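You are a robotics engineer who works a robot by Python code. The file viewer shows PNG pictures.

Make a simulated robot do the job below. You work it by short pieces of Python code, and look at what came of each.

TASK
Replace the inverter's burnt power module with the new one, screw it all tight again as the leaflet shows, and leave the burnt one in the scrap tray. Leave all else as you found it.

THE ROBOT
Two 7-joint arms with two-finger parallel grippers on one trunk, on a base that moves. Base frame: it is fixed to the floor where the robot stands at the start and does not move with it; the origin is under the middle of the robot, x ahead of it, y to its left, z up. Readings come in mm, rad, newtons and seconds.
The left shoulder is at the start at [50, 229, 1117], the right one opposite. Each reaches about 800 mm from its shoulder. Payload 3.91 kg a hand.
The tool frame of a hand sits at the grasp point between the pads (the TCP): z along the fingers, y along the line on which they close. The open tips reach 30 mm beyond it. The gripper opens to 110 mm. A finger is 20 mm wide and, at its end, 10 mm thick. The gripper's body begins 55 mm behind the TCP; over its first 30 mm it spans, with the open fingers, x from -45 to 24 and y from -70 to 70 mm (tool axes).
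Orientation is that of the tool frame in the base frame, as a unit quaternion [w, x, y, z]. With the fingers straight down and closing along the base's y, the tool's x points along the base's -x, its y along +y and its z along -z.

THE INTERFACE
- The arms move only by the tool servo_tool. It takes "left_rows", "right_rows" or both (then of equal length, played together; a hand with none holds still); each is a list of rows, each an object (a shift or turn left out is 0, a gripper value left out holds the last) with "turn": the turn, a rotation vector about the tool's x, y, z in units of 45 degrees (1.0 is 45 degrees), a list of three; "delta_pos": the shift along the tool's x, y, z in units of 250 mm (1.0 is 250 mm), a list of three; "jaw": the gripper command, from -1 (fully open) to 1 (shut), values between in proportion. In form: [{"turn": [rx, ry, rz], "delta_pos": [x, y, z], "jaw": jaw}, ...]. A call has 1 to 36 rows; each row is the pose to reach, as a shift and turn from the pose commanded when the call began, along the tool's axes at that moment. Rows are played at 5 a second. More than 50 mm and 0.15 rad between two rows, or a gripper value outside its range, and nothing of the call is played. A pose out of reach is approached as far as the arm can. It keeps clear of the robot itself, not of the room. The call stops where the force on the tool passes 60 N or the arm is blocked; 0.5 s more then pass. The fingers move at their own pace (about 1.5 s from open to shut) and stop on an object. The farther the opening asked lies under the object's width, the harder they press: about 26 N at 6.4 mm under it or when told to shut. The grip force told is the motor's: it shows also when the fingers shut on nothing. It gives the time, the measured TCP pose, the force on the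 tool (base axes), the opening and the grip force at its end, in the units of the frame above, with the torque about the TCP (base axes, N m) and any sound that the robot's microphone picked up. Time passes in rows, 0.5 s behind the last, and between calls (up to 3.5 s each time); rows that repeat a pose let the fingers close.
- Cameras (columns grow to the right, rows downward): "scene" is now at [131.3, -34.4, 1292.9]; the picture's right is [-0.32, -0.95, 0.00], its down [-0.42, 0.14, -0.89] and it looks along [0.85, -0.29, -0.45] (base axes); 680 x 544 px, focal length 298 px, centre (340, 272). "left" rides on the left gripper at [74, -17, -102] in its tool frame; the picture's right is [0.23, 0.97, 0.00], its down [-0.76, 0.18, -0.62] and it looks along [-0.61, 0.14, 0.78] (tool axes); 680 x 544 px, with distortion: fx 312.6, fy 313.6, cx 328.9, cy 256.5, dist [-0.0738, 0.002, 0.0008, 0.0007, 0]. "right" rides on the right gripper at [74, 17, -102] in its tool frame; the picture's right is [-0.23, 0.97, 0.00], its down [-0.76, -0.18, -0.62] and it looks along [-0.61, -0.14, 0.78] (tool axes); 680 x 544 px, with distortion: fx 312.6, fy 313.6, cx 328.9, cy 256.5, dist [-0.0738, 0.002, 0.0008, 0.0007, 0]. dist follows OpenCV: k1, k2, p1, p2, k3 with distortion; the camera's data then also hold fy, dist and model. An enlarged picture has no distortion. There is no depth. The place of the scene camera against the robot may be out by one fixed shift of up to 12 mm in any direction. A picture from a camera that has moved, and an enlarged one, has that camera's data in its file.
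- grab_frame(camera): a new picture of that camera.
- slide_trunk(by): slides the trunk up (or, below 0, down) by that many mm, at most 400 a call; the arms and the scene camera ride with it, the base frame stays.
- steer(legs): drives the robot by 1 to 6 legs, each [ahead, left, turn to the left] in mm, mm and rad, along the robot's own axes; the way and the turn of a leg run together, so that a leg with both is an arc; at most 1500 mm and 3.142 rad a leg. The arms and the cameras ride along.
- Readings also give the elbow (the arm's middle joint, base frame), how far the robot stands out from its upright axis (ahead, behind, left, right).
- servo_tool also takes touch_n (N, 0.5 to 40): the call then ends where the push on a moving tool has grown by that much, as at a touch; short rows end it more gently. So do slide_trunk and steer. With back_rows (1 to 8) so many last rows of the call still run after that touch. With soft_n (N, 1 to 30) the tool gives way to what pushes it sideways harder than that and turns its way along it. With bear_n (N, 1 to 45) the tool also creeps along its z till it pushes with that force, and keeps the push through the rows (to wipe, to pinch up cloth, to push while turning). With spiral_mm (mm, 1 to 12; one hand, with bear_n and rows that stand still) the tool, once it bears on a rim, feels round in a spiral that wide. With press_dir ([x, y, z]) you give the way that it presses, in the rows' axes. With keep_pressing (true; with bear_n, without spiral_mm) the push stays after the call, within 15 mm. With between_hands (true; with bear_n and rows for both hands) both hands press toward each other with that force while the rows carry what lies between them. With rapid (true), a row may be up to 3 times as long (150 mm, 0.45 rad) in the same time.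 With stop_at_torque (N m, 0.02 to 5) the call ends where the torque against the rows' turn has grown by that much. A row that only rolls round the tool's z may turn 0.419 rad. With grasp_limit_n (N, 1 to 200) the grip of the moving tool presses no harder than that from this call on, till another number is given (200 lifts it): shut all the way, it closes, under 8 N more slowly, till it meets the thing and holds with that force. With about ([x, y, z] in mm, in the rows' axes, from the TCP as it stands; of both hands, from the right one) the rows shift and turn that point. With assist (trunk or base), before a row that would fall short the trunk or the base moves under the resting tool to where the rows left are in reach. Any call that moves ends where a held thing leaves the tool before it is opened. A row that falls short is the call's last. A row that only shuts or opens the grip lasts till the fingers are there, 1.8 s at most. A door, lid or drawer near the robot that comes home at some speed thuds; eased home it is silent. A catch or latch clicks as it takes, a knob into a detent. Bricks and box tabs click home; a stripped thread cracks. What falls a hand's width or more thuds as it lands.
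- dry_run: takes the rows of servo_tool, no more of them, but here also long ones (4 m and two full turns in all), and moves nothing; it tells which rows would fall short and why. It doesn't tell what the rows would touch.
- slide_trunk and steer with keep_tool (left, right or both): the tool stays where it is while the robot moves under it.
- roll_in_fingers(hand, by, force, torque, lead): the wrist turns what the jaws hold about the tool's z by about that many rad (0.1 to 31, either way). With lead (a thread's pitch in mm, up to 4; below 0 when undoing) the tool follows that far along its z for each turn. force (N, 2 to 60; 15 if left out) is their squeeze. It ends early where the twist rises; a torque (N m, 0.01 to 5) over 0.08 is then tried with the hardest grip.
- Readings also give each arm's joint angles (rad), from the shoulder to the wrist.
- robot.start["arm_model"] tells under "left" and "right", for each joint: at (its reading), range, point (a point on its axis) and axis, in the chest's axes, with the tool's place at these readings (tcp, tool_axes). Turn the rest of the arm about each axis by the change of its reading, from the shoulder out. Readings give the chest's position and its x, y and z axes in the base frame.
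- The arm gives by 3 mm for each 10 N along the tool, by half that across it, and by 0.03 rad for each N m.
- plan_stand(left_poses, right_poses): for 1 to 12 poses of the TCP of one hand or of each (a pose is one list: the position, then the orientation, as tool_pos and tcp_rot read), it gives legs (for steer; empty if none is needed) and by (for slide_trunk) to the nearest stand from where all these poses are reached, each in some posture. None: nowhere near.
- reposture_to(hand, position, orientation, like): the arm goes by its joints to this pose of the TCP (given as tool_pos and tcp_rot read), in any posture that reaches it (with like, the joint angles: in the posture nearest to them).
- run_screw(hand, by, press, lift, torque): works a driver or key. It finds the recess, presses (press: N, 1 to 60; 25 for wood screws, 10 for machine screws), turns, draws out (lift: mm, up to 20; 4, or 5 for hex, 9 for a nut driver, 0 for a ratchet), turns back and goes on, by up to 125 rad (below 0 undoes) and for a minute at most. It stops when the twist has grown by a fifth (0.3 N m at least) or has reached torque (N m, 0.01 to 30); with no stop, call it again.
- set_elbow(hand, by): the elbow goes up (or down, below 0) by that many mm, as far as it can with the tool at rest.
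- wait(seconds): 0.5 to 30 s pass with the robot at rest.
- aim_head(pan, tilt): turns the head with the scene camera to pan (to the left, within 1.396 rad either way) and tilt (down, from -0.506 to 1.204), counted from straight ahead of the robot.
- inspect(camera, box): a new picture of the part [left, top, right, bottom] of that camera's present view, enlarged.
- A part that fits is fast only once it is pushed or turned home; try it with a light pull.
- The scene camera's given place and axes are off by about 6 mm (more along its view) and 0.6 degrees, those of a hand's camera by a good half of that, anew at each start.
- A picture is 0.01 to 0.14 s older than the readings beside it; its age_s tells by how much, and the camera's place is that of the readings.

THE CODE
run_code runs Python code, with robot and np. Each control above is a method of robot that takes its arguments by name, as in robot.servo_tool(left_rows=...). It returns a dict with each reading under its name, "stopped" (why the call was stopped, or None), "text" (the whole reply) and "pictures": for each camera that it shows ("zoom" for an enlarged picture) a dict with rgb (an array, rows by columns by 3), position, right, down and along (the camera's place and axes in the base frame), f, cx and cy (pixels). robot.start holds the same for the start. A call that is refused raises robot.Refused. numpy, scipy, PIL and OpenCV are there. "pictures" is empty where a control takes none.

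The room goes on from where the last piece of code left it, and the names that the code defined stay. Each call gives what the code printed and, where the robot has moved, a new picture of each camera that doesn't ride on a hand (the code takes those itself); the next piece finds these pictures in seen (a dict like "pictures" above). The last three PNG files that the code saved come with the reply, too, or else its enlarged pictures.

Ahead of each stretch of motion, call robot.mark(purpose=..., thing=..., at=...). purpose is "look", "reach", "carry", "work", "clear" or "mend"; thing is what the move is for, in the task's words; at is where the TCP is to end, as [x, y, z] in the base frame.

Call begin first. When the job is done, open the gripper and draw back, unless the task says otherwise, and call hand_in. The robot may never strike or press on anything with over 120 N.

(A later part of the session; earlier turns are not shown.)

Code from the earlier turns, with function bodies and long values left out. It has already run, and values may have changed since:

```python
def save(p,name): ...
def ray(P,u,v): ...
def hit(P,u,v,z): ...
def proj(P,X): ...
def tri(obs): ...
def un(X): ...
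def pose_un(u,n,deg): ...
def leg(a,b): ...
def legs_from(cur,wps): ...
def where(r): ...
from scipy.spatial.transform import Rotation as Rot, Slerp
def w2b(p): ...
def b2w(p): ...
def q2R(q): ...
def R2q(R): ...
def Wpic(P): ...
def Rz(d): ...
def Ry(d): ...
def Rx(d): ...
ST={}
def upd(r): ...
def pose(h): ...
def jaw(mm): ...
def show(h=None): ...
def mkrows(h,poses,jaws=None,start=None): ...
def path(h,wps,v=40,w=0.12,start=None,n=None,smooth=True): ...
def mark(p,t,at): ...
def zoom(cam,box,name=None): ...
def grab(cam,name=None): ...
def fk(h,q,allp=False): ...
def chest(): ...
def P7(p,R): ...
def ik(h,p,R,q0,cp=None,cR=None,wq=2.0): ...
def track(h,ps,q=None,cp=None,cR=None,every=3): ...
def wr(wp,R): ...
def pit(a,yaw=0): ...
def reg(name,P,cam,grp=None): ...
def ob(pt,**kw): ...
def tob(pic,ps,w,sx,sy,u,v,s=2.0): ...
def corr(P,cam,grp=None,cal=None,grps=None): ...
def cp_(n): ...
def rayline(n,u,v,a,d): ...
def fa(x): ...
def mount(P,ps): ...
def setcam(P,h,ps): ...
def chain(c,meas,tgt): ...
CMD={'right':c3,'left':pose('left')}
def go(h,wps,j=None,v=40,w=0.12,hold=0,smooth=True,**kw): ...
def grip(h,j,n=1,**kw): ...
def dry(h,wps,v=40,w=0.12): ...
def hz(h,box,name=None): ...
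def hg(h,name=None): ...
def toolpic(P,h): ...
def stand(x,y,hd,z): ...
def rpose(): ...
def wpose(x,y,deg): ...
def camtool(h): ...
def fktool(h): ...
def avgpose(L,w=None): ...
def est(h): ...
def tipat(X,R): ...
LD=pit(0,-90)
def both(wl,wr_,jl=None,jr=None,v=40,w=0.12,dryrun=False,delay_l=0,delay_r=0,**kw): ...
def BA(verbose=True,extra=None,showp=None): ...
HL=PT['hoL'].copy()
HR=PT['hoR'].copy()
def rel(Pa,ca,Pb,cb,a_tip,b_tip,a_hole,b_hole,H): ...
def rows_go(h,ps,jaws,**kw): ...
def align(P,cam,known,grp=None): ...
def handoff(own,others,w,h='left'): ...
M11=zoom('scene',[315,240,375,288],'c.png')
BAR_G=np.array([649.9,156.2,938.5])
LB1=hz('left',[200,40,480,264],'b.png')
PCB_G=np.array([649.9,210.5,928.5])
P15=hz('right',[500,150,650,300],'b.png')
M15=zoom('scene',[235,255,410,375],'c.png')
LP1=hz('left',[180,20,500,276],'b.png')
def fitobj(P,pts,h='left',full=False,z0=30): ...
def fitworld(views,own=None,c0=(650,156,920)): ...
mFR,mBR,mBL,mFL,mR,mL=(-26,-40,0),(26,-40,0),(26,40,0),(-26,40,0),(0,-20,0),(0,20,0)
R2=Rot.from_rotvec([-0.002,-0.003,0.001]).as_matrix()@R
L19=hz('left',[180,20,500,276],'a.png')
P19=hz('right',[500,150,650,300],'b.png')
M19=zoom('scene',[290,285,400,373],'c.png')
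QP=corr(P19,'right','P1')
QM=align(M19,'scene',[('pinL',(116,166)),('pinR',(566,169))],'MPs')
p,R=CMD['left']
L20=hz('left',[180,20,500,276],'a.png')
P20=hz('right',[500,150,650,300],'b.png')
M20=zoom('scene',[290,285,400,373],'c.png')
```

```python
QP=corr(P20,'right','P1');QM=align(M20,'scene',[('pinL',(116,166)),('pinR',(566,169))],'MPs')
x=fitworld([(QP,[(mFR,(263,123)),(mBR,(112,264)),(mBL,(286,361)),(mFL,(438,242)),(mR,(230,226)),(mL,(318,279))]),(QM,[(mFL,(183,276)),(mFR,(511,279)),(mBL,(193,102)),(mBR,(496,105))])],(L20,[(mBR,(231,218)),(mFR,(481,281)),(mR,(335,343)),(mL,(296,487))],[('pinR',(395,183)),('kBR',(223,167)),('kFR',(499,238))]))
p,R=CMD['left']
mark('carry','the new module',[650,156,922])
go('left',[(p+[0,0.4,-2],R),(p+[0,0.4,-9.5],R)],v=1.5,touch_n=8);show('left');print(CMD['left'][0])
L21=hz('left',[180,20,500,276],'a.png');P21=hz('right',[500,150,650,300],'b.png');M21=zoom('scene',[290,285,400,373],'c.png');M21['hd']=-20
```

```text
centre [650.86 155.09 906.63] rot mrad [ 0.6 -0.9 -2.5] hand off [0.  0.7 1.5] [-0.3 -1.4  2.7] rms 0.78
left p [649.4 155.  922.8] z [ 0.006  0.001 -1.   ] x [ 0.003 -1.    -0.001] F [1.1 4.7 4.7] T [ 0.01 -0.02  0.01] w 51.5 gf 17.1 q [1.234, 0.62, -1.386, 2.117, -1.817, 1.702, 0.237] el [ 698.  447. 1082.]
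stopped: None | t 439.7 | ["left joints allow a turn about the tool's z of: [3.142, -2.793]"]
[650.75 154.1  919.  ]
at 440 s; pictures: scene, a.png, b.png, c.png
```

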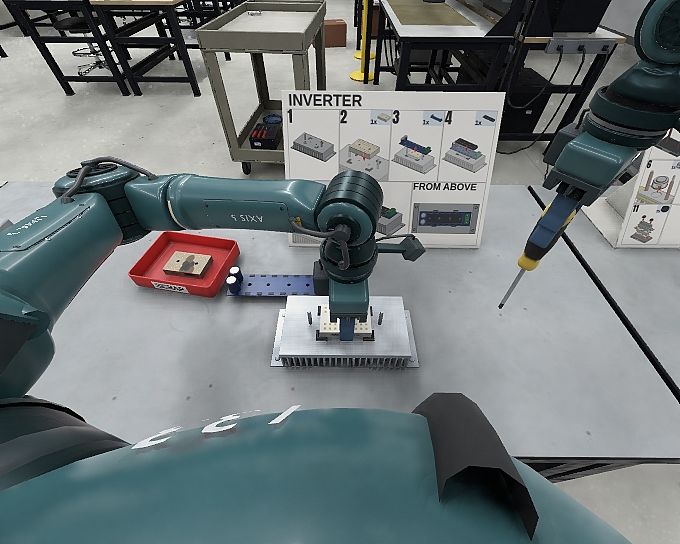

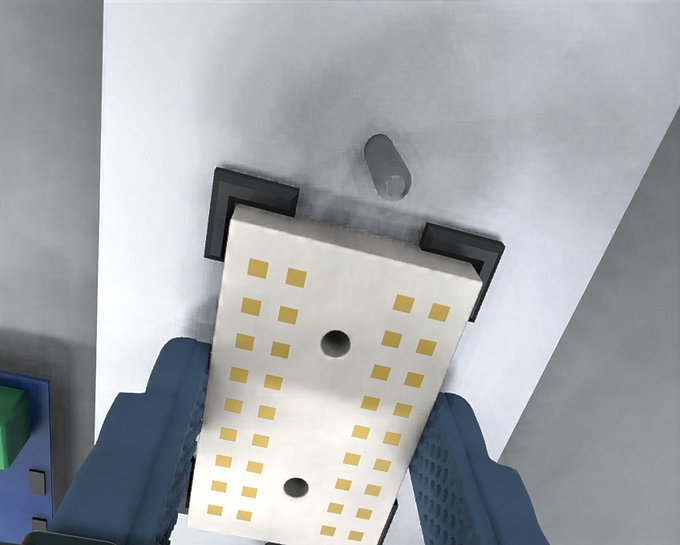

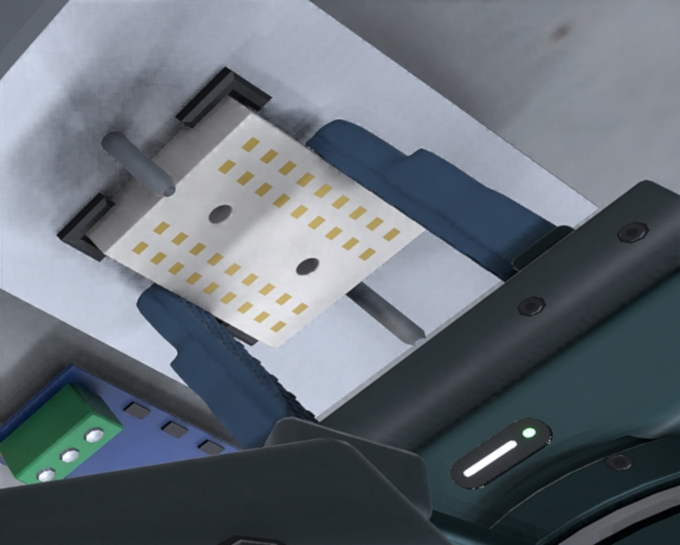

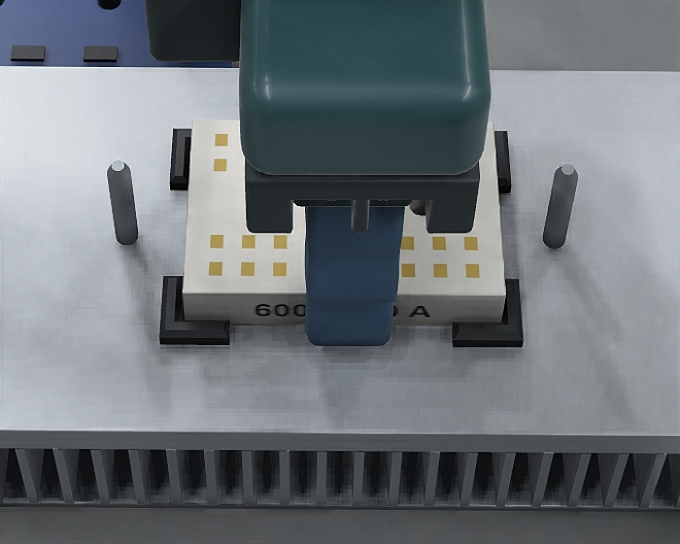

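```python
p,R=CMD['left']
mark('clear','the new module',p+[0,0,45])
rows_go('left',[(p+[0,0.7,1.5],R)],[jaw(66)])
mark('reach','the circuit board',[754,336,879])
ps=path('left',[(p+[0,0.7,45],LD),([690,220,972],LD),([750,328,955],LD),([754,336.5,915],LD),([754,336.5,895],LD)],30,start=CMD['left']);ps+=[ps[-1]]
rows_go('left',ps,[jaw(66)]*len(ps));show('left')
L22=hz('left',[180,20,500,276],'a.png');M22=zoom('scene',[290,285,400,373],'c.png');M22['hd']=-20;P22=hz('right',[500,150,650,300],'b.png')
```

```text
left p [754.4 335.9 896.2] z [ 0.  0. -1.] x [-0.001 -1.     0.   ] F [ 0.6  0.9 -0.7] T [-0.01  0.04 -0.04] w 66.6 gf 0.1 q [1.127, 1.199, -1.307, 2.03, -1.778, 1.504, -0.408] el [ 617.  600. 1108.]
stopped: None | t 443.4 | ["left joints allow a turn about the tool's z of: [2.618, -3.316]"]
at 443 s; pictures: scene, a.png, c.png, b.png
```

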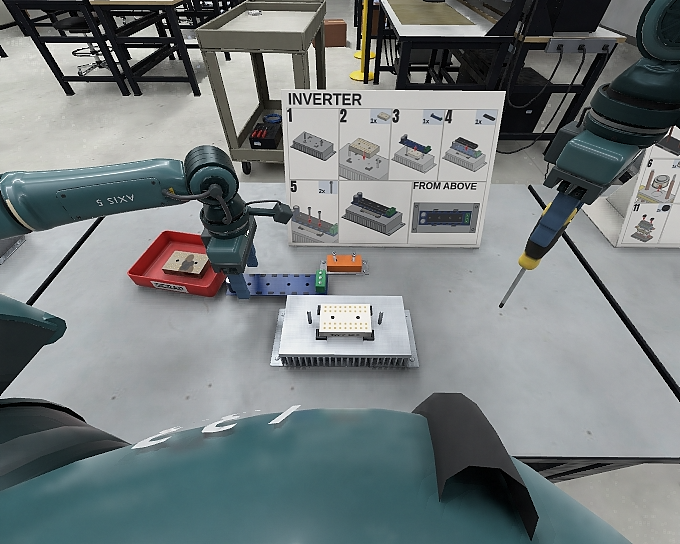

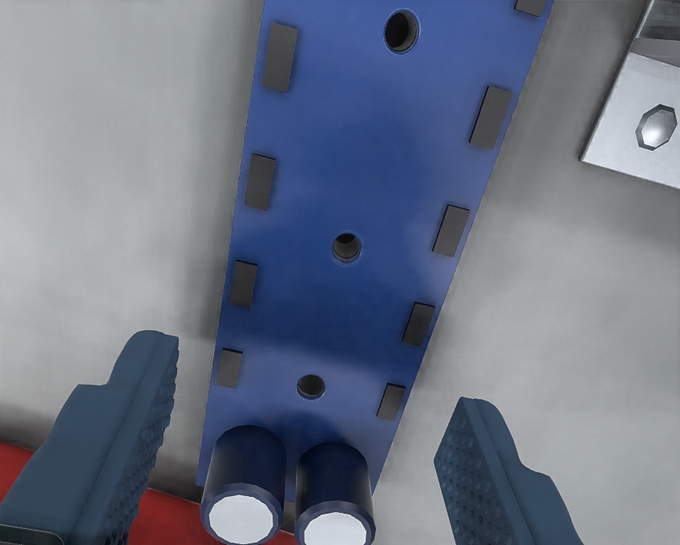

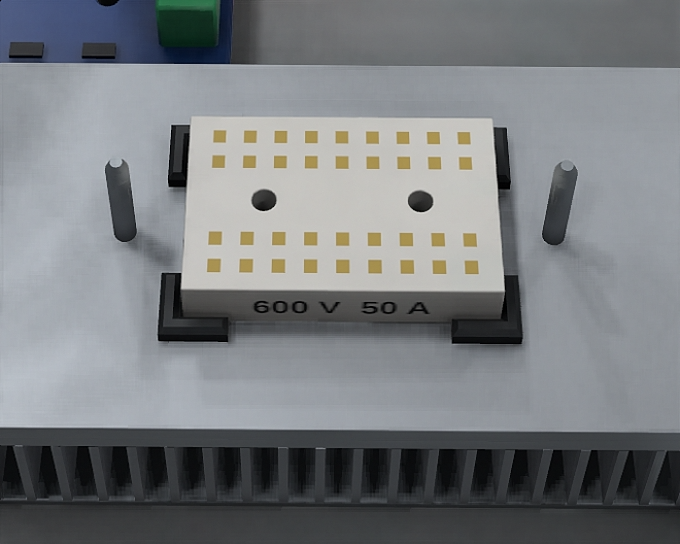

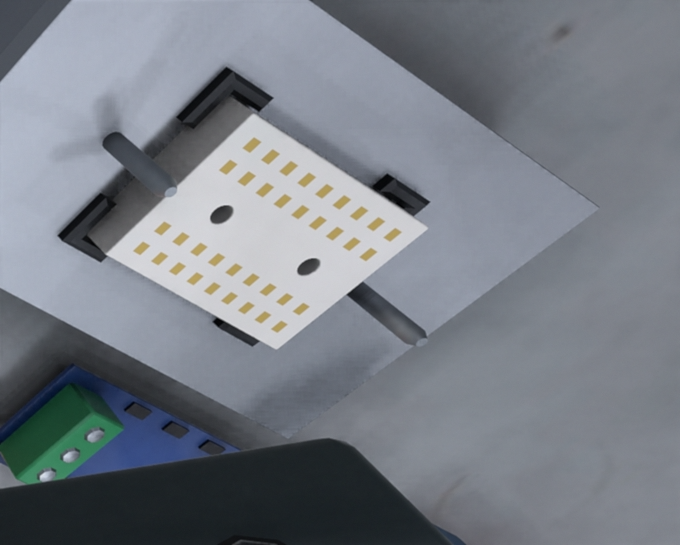

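```python
a0=fitobj(LP1,[((20,0,0),(415,38)),((-20,0,0),(352,274)),((-56,0,0),(313,422))]);a1=fitobj(L22,[((20,0,0),(401,32)),((-20,0,0),(346,247)),((-56,0,0),(311,387))])
p,R=CMD['left'];dd=a1[:3]-a0[:3];print(dd)
G2=p+R@[0.7*dd[0],0.7*dd[1],dd[2]];print(G2)
go('left',[(G2,R)],v=8,hold=1)
grip('left',1,2,grasp_limit_n=20);show('left')
mark('carry','the circuit board',PCB_G)
tg=np.array([650.3,209.5,952.])
wp=[(G2+[0,0,40],LD),([745,325,965],LD),([662,220,970],LD),(tg+[0,0,8],LD),(tg,LD)]
go('left',wp,v=25,hold=2);show('left')
L23=hz('left',[180,20,500,276],'a.png');P23=hz('right',[500,150,650,300],'b.png');M23=zoom('scene',[270,265,420,385],'c.png');M23['hd']=-20
```

```text
pos [53.62 -0.02 25.5 ] yaw mrad -0.8 tilt [-0.  -0.4] rms 0.2
pos [53.97 -0.65 42.46] yaw mrad -0.2 tilt [ 0.  -0.4] rms 0.26
[ 0.354 -0.628 16.963]
[754.44  336.252 878.037]
left p [753.2 335.5 880.1] z [ 0.  0. -1.] x [-0.004 -1.     0.   ] F [-0.4 -1.1 -0.8] T [-0.04 -0.01  0.01] w 51.8 gf 18.2 q [1.1, 1.187, -1.321, 2.012, -1.808, 1.471, -0.41] el [ 617.  603. 1105.]
stopped: None | t 445.8 | ["left joints allow a turn about the tool's z of: [2.618, -3.316]"]
left p [649.2 209.7 953.8] z [ 0.  0. -1.] x [-0.001 -1.     0.   ] F [-0.2 -0.6 -0.7] T [ 0.03  0.   -0.01] w 51.8 gf 18.1 q [1.283, 0.819, -1.325, 2.264, -1.7, 1.719, 0.187] el [ 688.  508. 1097.]
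stopped: None | t 448.7 | ["left joints allow a turn about the tool's z of: [3.142, -2.793]"]
at 449 s; pictures: scene, a.png, b.png, c.png
```

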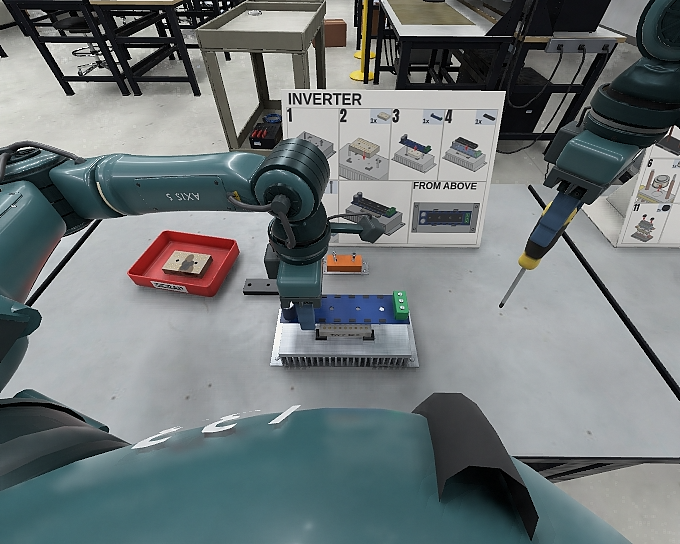

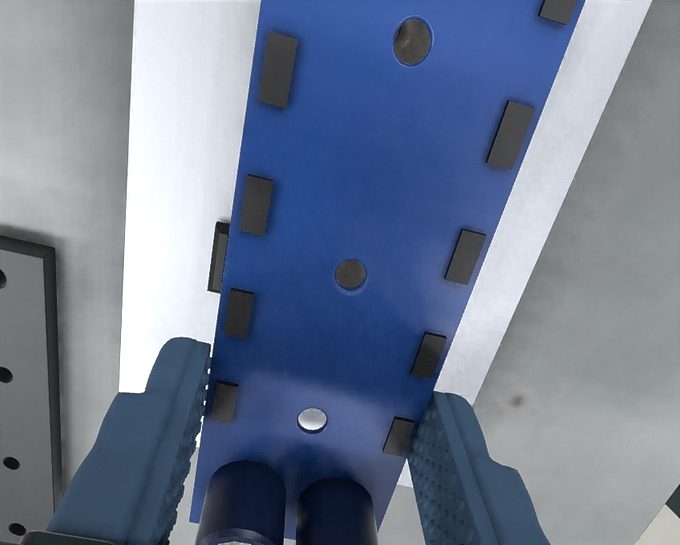

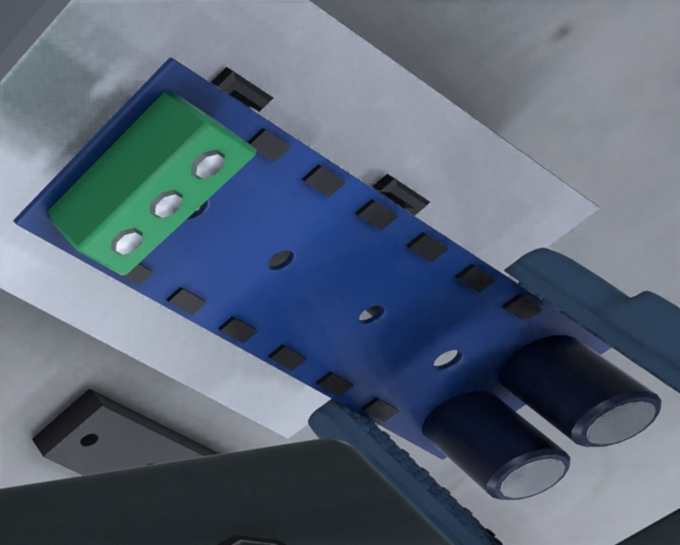

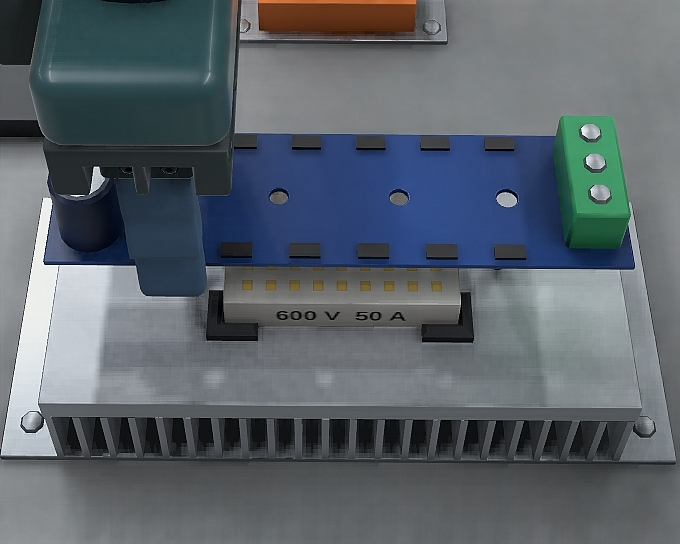

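```python
pR,pL,qR,qL,cFR,cBR,cFL,ts,cF,cB=(0,-20,0),(0,20,0),(0,-56,0),(0,56,0),(-26,-95,0),(26,-95,0),(-26,95,0),(0,-82,22),(-12,81,29),(12,81,29)
Q15=align(M15,'scene',[('skFL',(171,425)),('pinR',(569,261)),('skBR',(649,200))],'MPs')
print('seat');xs=fitworld([(corr(P15,'right','P1'),[(pR,(228,217)),(pL,(315,269)),(cFR,(120,24)),(cFL,(543,300)),(ts,(116,160)),(cF,(549,369)),(cB,(467,423))]),(Q15,[(pL,(378,281)),(pR,(477,282)),(cFL,(187,337)),(cFR,(670,341)),(ts,(638,254))])])
def pcbfit(P,M,pp,mm,st):
    QM=align(M,'scene',st,'MPs');return fitworld([(corr(P,'right','P1'),pp),(QM,mm)])
x=pcbfit(P23,M23,[(cFR,(172,58)),(cBR,(15,219)),(pR,(281,260)),(pL,(371,314)),(qL,(447,358)),(ts,(166,204)),(cF,(621,421)),(cB,(532,476))],[(cFL,(44,263)),(cFR,(635,266)),(pL,(279,197)),(pR,(399,198)),(qR,(507,198)),(ts,(595,162))],[('skFL',(39,403)),('skFR',(641,407))])
a2=fitobj(L23,[((20,0,0),(412,41)),((-20,0,0),(351,274)),((-56,0,0),(312,420))])
```

```text
seat
centre [649.51 156.49 901.85] rot mrad [  2.  -10.4  -0.4] hand off [0. 0. 0.] [0. 0. 0.] rms 0.58
centre [648.99 157.32 925.97] rot mrad [2.1 0.9 0.3] hand off [0. 0. 0.] [0. 0. 0.] rms 0.82
pos [53.12 -0.12 27.12] yaw mrad -1.4 tilt [-0.  -0.2] rms 0.16
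at 449 s; pictures: none, as the robot has not moved
```

```python
p,R=CMD['left']
go('left',[(p+[0.4,-0.4,-5],R),(p+[0.4,-0.4,-26],R)],v=2.2,touch_n=5);show('left');print(CMD['left'][0],p)
L24=hz('left',[180,20,500,276],'a.png');P24=hz('right',[500,150,650,300],'b.png');M24=zoom('scene',[270,265,420,385],'c.png');M24['hd']=-20
```

```text
left p [649.5 210.1 928.6] z [ 0.  0. -1.] x [-0.001 -1.     0.   ] F [1.2 0.3 1.4] T [0.03 0.03 0.01] w 51.8 gf 17.6 q [1.234, 0.82, -1.361, 2.251, -1.773, 1.681, 0.173] el [ 681.  509. 1089.]
stopped: stopped in row 14 (left hand): the force on the tool changed by as much as was asked; the commanded pose now lies on the row's line, as far along as the tool got | t 452.1 | ["left joints allow a turn about the tool's z of: [3.142, -2.793]", "stopped in row 14 (left hand): the force on the tool changed by as much as was asked; the commanded pose now lies on the row's line, as far along as the tool got"]
[650.7   209.1   928.911] [650.3 209.5 952. ]
at 452 s; pictures: scene, a.png, b.png, c.png
```

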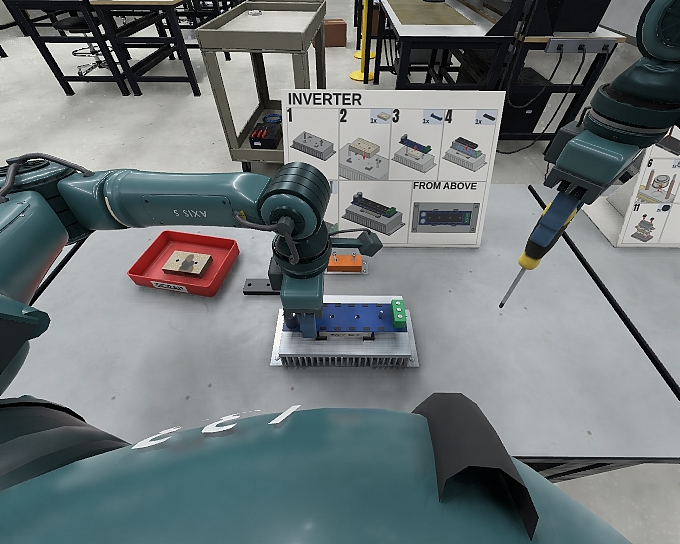

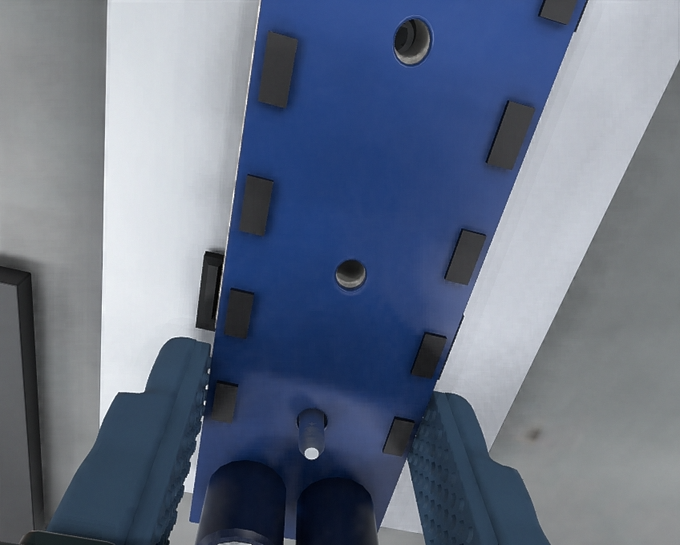

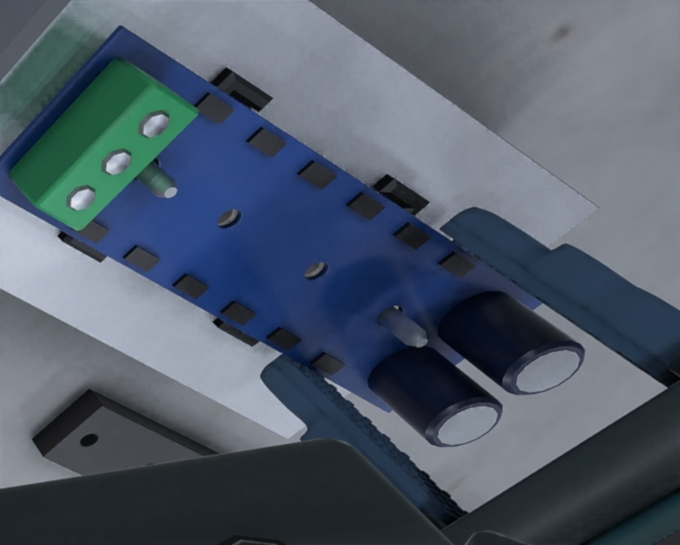

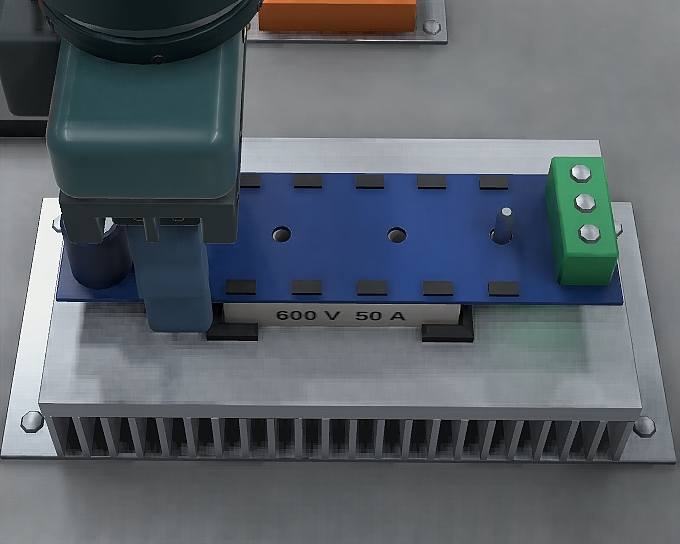

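```python
p,R=CMD['left']
mark('clear','the circuit board',p+[0,0,45])
grip('left',jaw(66))
mark('reach','the pressure bar',[752.5,282.3,875.5])
ps=path('left',[(p+[0,0,45],LD),([690,225,985],LD),([748,278,960],LD),([752.8,282.3,915],LD),([752.8,282.3,895],LD)],30,start=CMD['left']);ps+=[ps[-1]]
rows_go('left',ps,[jaw(66)]*3+[jaw(46)]*(len(ps)-3));show('left')
L25=hz('left',[200,40,480,264],'a.png');P25=hz('right',[500,150,650,300],'b.png')
```

```text
left p [752.2 281.6 895. ] z [ 0.001 -0.003 -1.   ] x [-0.003 -1.     0.003] F [-0.  -0.4 -0.1] T [0.   0.02 0.  ] w 46.0 gf 0.1 q [1.155, 1.028, -1.318, 1.988, -1.803, 1.555, -0.293] el [ 649.  560. 1094.]
stopped: None | t 455.2 | ["left joints allow a turn about the tool's z of: [2.618, -3.316]"]
at 455 s; pictures: scene, a.png, b.png
```

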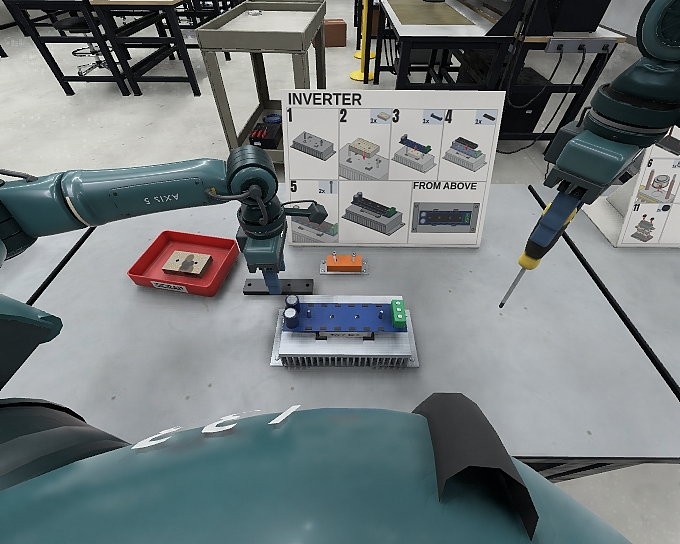

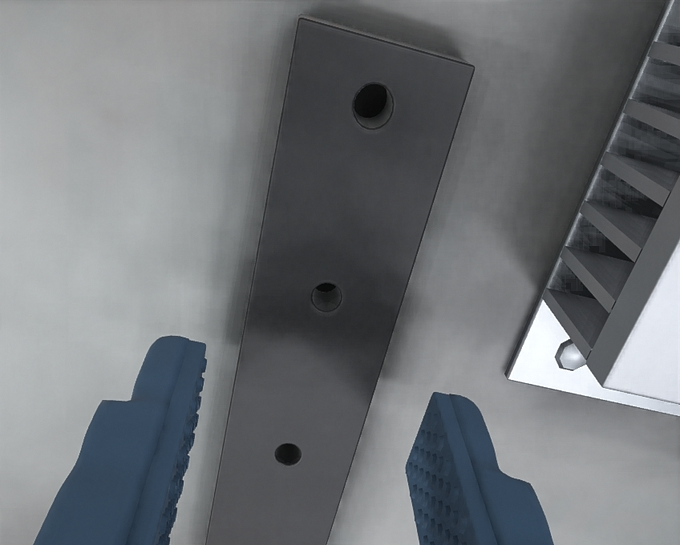

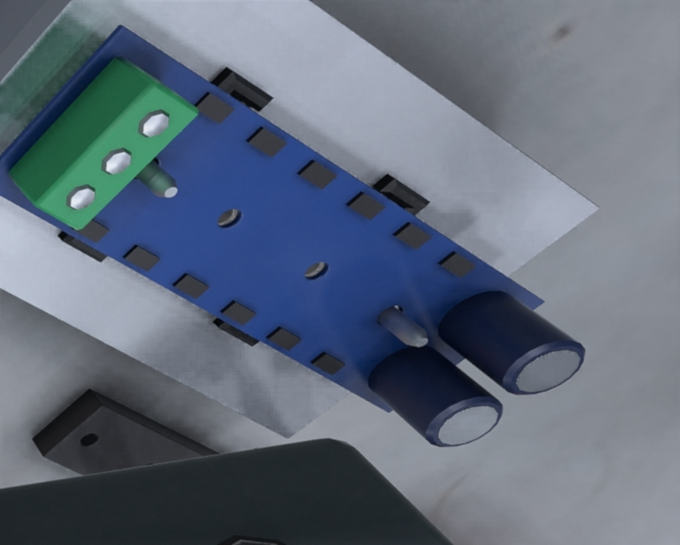

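```python
b0=fitobj(LB1,[((56,0,0),(396,113)),((20,0,0),(338,329)),((-20,0,0),(292,499))]);b1=fitobj(L25,[((56,0,0),(373,106)),((20,0,0),(326,297)),((-20,0,0),(288,454))])
p,R=CMD['left'];dd=b1[:3]-b0[:3];print(dd)
G3=p+R@[0.6*dd[0],0.6*dd[1],dd[2]];print(G3)
go('left',[(G3,R)],v=8,hold=1)
grip('left',1,2,grasp_limit_n=18);show('left')
mark('carry','the pressure bar',BAR_G)
tg=np.array([650.6,155.5,961.])
wp=[(G3+[0,0,50],LD),([740,245,982],LD),([660,162,990],LD),(tg+[0,0,14],LD),(tg,LD)]
go('left',wp,v=25,hold=2);show('left')
L26=hz('left',[200,40,480,264],'a.png');P26=hz('right',[500,150,650,300],'b.png');M26=zoom('scene',[270,265,420,385],'c.png');M26['hd']=-20
```

```text
pos [ 1.51 -0.09 22.84] yaw mrad 1.2 tilt [ 0.  -0.2] rms 0.1
pos [-1.01 -1.17 44.49] yaw mrad -5.5 tilt [-0.  -0.1] rms 0.12
[-2.52  -1.086 21.647]
[753.452 283.812 873.353]
left p [752.8 283.  873.1] z [ 0.001 -0.003 -1.   ] x [-0.003 -1.     0.003] F [-0.2 -0.3  0.1] T [0.01 0.01 0.  ] w 31.2 gf 16.7 q [1.115, 1.023, -1.339, 1.967, -1.845, 1.51, -0.302] el [ 645.  567. 1088.]
stopped: None | t 457.9 | ["left joints allow a turn about the tool's z of: [2.618, -3.316]"]
left p [649.2 155.7 961.7] z [ 0.001 -0.003 -1.   ] x [-0.003 -1.     0.003] F [-0.9  0.7 -0.9] T [-0.01 -0.   -0.02] w 31.1 gf 16.5 q [1.384, 0.63, -1.393, 2.135, -1.662, 1.703, 0.26] el [ 708.  448. 1112.]
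stopped: None | t 461.0 | ["left joints allow a turn about the tool's z of: [3.142, -2.793]"]
at 461 s; pictures: scene, a.png, b.png, c.png
```

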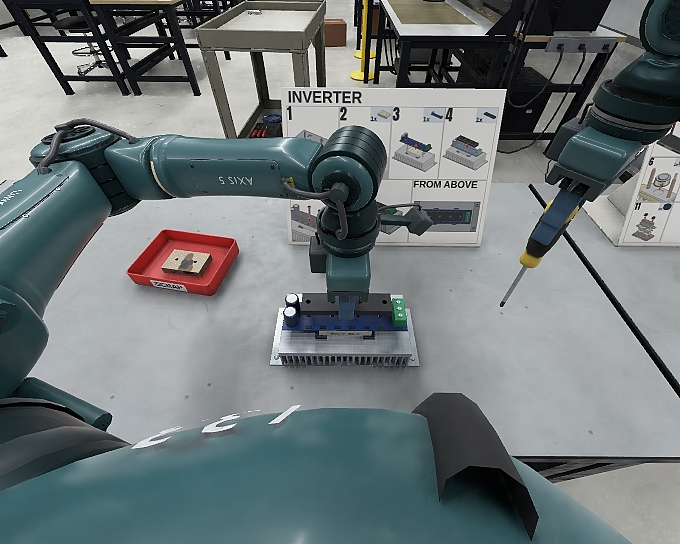

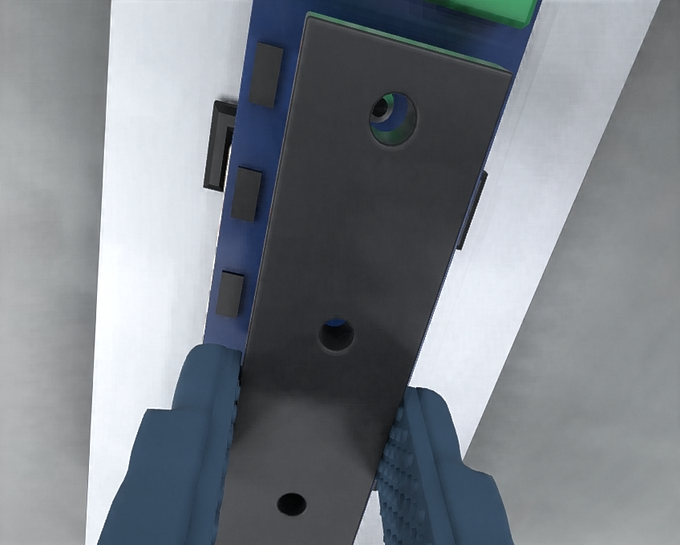

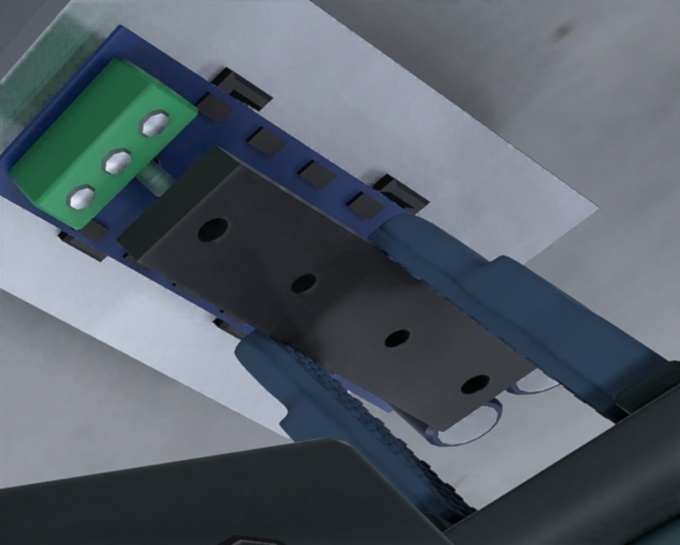

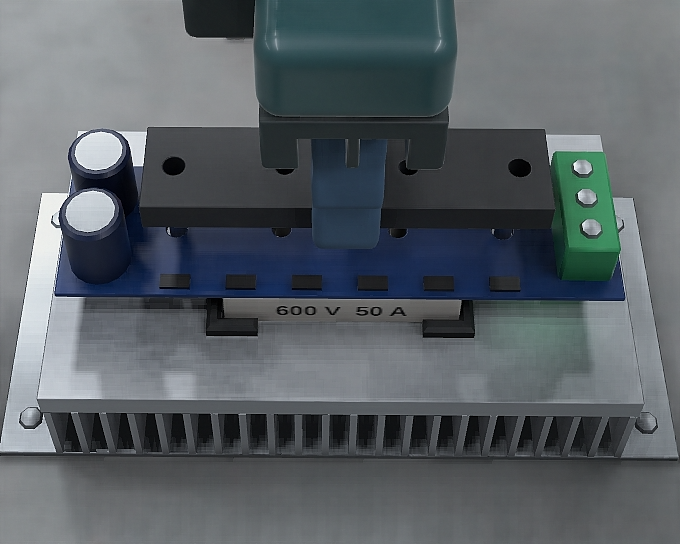

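```python
x=pcbfit(P26,M26,[(qR,(213,230)),(qL,(474,384)),(pR,(303,283)),(pL,(397,338))],[(qL,(174,165)),(qR,(520,167))],[('skFL',(38,398)),('skFR',(643,402)),('skBL',(78,131)),('skBR',(600,136))])
err=x[:2]-[649.85,156.3];print(err)
p,R=CMD['left'];c=np.r_[-0.5*err,0];print(c)
if np.linalg.norm(err)<1.6:
    dz=x[2]-914.2
    go('left',[(p+c+[0,0,-4],R),(p+c+[0,0,-dz-2],R)],v=2.2,touch_n=5);show('left');print(CMD['left'][0],p,dz)
    L27=hz('left',[200,40,480,264],'a.png');P27=hz('right',[500,150,650,300],'b.png');M27=zoom('scene',[270,265,420,385],'c.png');M27['hd']=-20
```

```text
centre [649.64 155.08 939.72] rot mrad [-3.3 -0.   0.6] hand off [0. 0. 0.] [0. 0. 0.] rms 0.17
[-0.21  -1.216]
[0.105 0.608 0.   ]
left p [649.8 156.4 937.1] z [ 0.001 -0.003 -1.   ] x [-0.003 -1.     0.003] F [0.5 0.8 0.6] T [0.   0.   0.01] w 31.1 gf 17.2 q [1.337, 0.639, -1.429, 2.135, -1.728, 1.667, 0.248] el [ 704.  451. 1100.]
stopped: stopped in row 15 (left hand): the force on the tool changed by as much as was asked; the commanded pose now lies on the row's line, as far along as the tool got | t 464.6 | ["left joints allow a turn about the tool's z of: [3.142, -2.793]", "stopped in row 15 (left hand): the force on the tool changed by as much as was asked; the commanded pose now lies on the row's line, as far along as the tool got"]
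[650.705 156.108 936.82 ] [650.6 155.5 961. ] 25.523261435286486
at 465 s; pictures: scene, a.png, b.png, c.png
```

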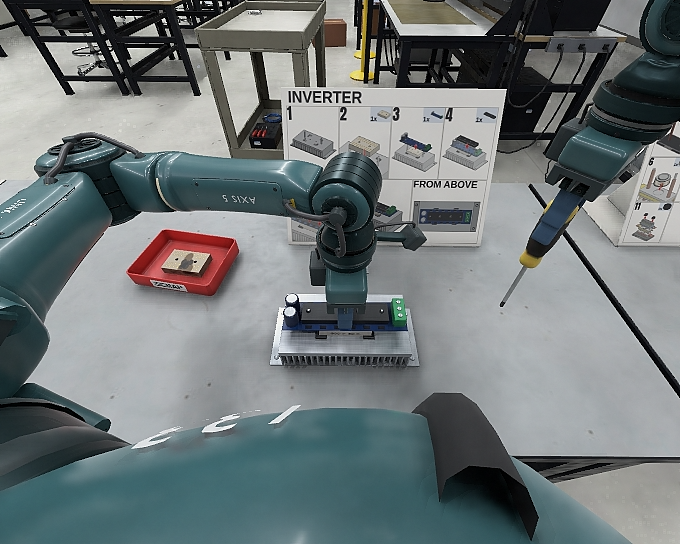

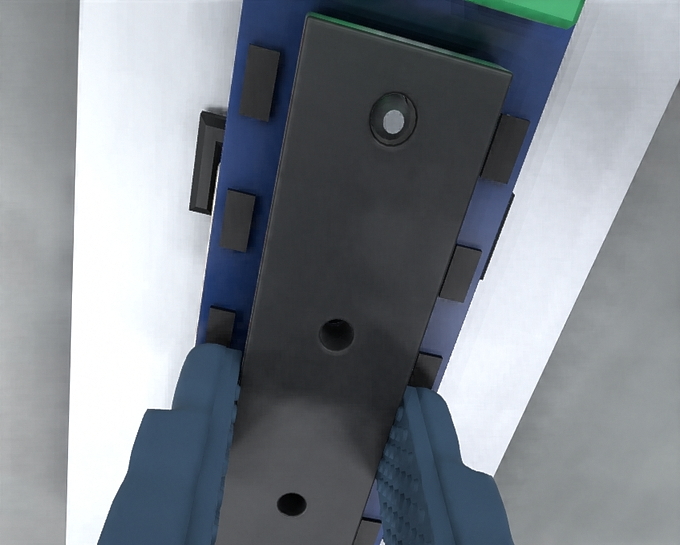

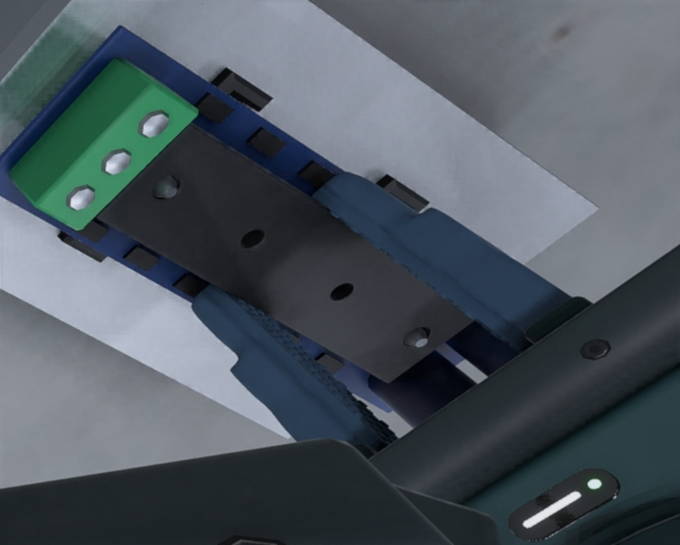

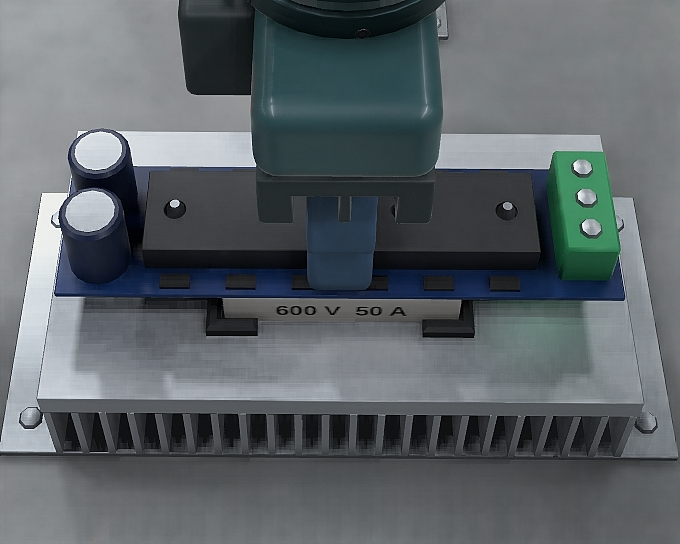

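```python
p,R=CMD['left']
mark('clear','the pressure bar',p+[0,0,35])
grip('left',jaw(42))
mark('reach','the left screw',[809,177,909])
ps=path('left',[(p+[0,0,30],LD),([700,165,978],LD),([795,176,960],LD),([809,176,930],LD)],30,start=CMD['left']);ps+=[ps[-1]]
rows_go('left',ps,[jaw(42)]*2+[jaw(26)]*(len(ps)-2));show('left')
w28=ST['left_grip_width']
L28=hz('left',[240,40,460,216],'a.png');M28=zoom('scene',[315,235,375,283],'b.png');M28['hd']=-20;M28i=zoom('scene',[295,290,395,345],'c.png');M28i['hd']=-20
```

```text
left p [808.8 176.9 929.9] z [ 0.002 -0.001 -1.   ] x [-0.003 -1.     0.001] F [-0.2  0.2 -0.2] T [-0.01  0.01  0.  ] w 26.1 gf 0.1 q [1.36, 0.663, -1.393, 1.616, -1.735, 1.621, -0.291] el [ 704.  457. 1105.]
stopped: None | t 467.4 | ["left joints allow a turn about the tool's z of: [2.618, -3.316]"]
at 467 s; pictures: scene, a.png, b.png, c.png
```

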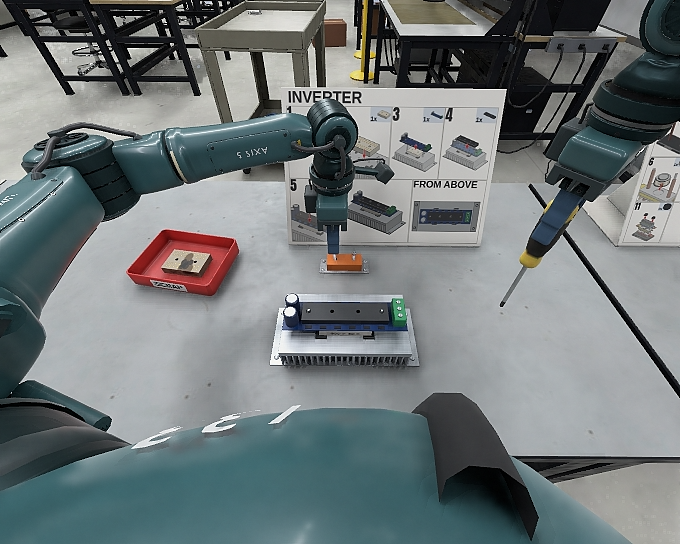

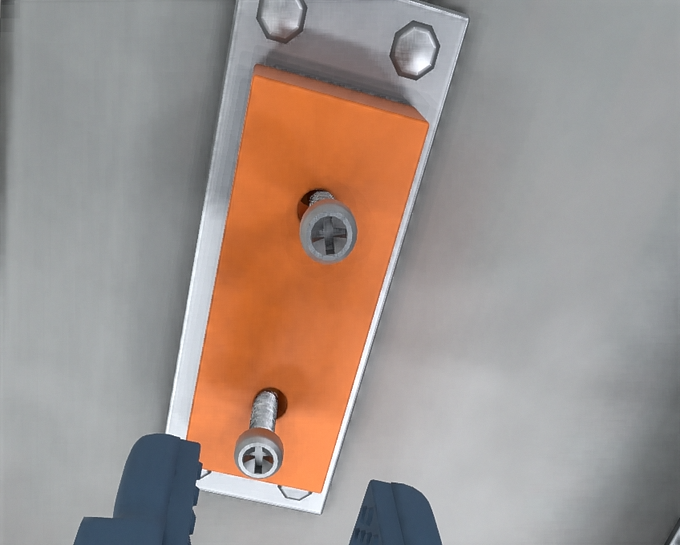

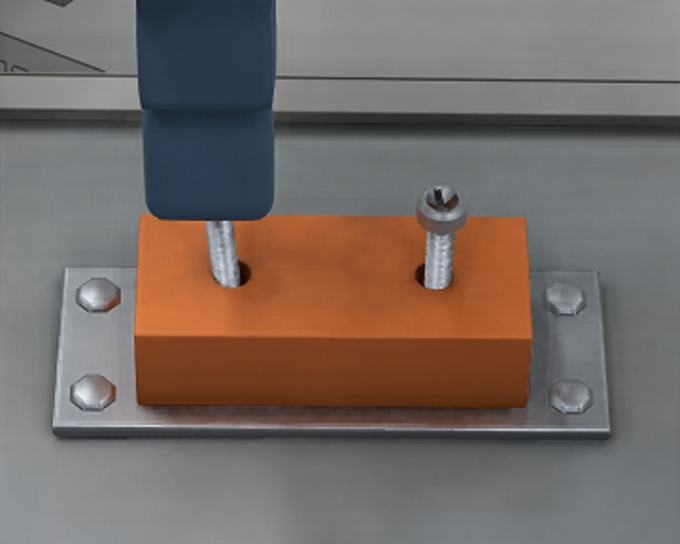

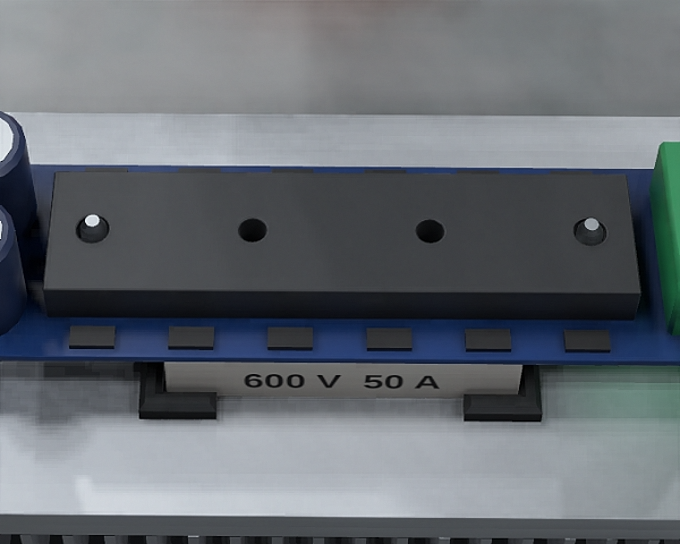

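```python
dL=rel(L28,'left',M11,'scene',(258,460),(215,137),(269,402),(233,223),HL)
dR=rel(L28,'left',M28,'scene',(330,236),(441,198),(318,207),(433,275),HR)
Q=corr(L28,'left');print('holes in CMD frame',hit(Q,269,402,861.3),hit(Q,318,207,861.3))
```

```text
tip-hole [ 1.33  3.01 20.37] miss [0.02, 0.02] shifts [0.1 1.  0.4] [ 0.2 -0.1  0.1]
tip-hole [-1.01 -0.49 20.52] miss [0.1, 0.1] shifts [0.1 1.5 0.3] [ 0.1 -0.4  0.1]
holes in CMD frame [810.575 172.738 861.3  ] [810.188 136.522 861.3  ]
at 467 s; pictures: none, as the robot has not moved
```

```python
RS=pit(0,-26)
tg=np.array([810.4,173.3,908.0])
go('left',[([810.2,174.5,921],pit(0,-35)),(tg,RS)],j=jaw(21),v=8,w=0.14,hold=1);show('left')
L29=hz('left',[270,130,400,234],'a.png');M29=zoom('scene',[315,235,375,283],'b.png')
```

```text
left p [809.9 172.9 909. ] z [-0.    -0.002 -1.   ] x [ 0.899 -0.438  0.001] F [-0.3 -0.  -0.6] T [0.   0.04 0.  ] w 21.4 gf 0.1 q [1.283, 0.642, -1.347, 1.593, -1.799, 1.62, 0.812] el [ 702.  455. 1087.]
stopped: None | t 470.0 | ["left joints allow a turn about the tool's z of: [3.84, -2.269]"]
at 470 s; pictures: scene, a.png, b.png
```

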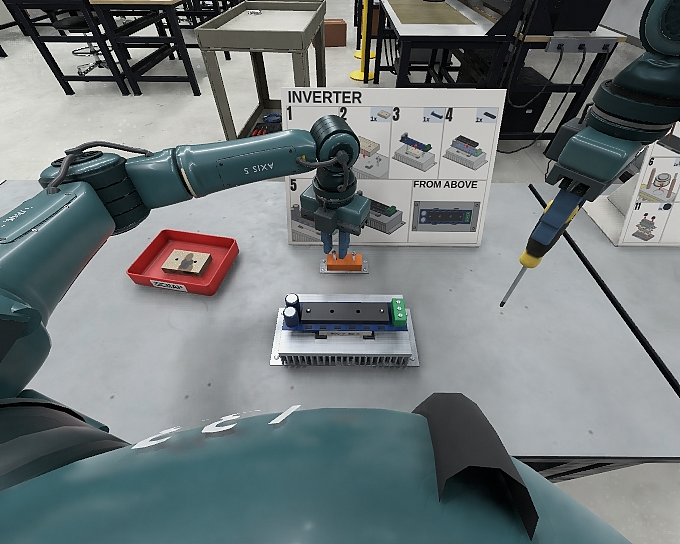

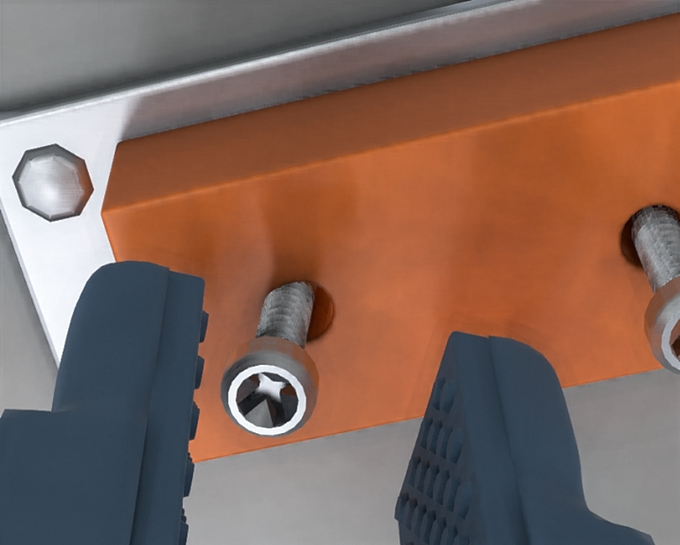

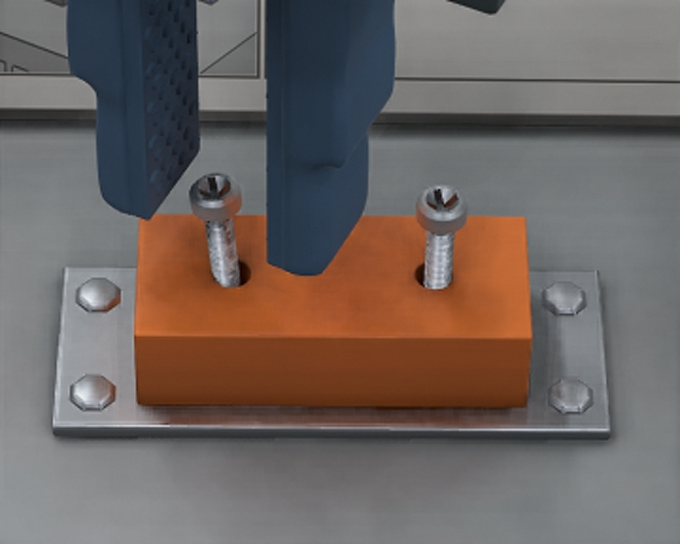

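```python
T=toolpic(L29,'left')
for z in(26,27,28,29): print(hit(T,267,400,z),hit(T,304,314,z+20.4))
M29['hd']=-20;QM=align(M29,'scene',[(HL,(233,273)),(HR,(433,275))],'MPs')
hp=HL+dL
off=handoff([(L29,hp,(267,400)),(L29,HL,(304,314))],[(QM,-1,-1,(150,218)),(QM,1,-1,(199,157)),(QM,-1,1,(268,265))],21.4)
p,R=CMD['left'];print(R.T@(hp-p-off))
```

```text
[ 1.242 -3.94  26.   ] [ 0.505 -0.296 46.4  ]
[ 0.689 -3.838 27.   ] [ 0.023 -0.183 47.4  ]
[ 0.137 -3.736 28.   ] [-0.459 -0.071 48.4  ]
[-0.416 -3.634 29.   ] [-0.941  0.042 49.4  ]
hand off [-0.57  0.65 -0.33] res [-0.1  1.6 -0.8 -1.6 -1.2  1.8  0.3 -2.7 -0.5  0.4 -0.3  0.3 -0.2]
[ 0.437 -3.802 26.71 ]
at 470 s; pictures: none, as the robot has not moved
```

```python
Q=corr(P27,'right','P1');BL_=hit(Q,341,292,914.3);BR_=hit(Q,252,238,914.3);print(BL_,BR_)
grip('left',1,2,grasp_limit_n=18);show('left')
p,R=CMD['left']
mark('carry','the left screw',[650,176,948])
go('left',[(p+[0,0,24],R)],v=8)
L30=hz('left',[270,110,400,214],'a.png')
tg=np.array([650.6,175.6,982.])
go('left',[([800,174,975],pit(0,-40)),([690,176,1000],pit(0,-80)),(tg+[3,0,12],LD),(tg,LD)],v=28,hold=2);show('left')
L31=hz('left',[270,110,400,214],'a.png');P31=hz('right',[540,185,620,265],'b.png');M31=zoom('scene',[300,275,380,339],'c.png');M31['hd']=-20
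```

```text
[649.846 177.069 914.3  ] [649.664 136.846 914.3  ]
left p [810.  173.  908.9] z [-0.002  0.    -1.   ] x [ 0.899 -0.438 -0.002] F [ 0.4 -0.4  1. ] T [ 0.   -0.01  0.02] w 7.7 gf 17.8 q [1.283, 0.641, -1.349, 1.592, -1.799, 1.62, 0.812] el [ 702.  455. 1087.]
stopped: None | t 470.9 | ["left joints allow a turn about the tool's z of: [3.84, -2.269]"]
left p [651.5 175.3 984.7] z [-0.001  0.003 -1.   ] x [ 0.001 -1.    -0.003] F [0.  0.  0.1] T [-0.04  0.01  0.04] w 7.6 gf 17.6 q [1.395, 0.684, -1.316, 2.178, -1.602, 1.768, 0.253] el [ 702.  465. 1116.]
stopped: None | t 475.1 | ["left joints allow a turn about the tool's z of: [3.142, -2.793]"]
at 475 s; pictures: scene, a.png, b.png, c.png
```

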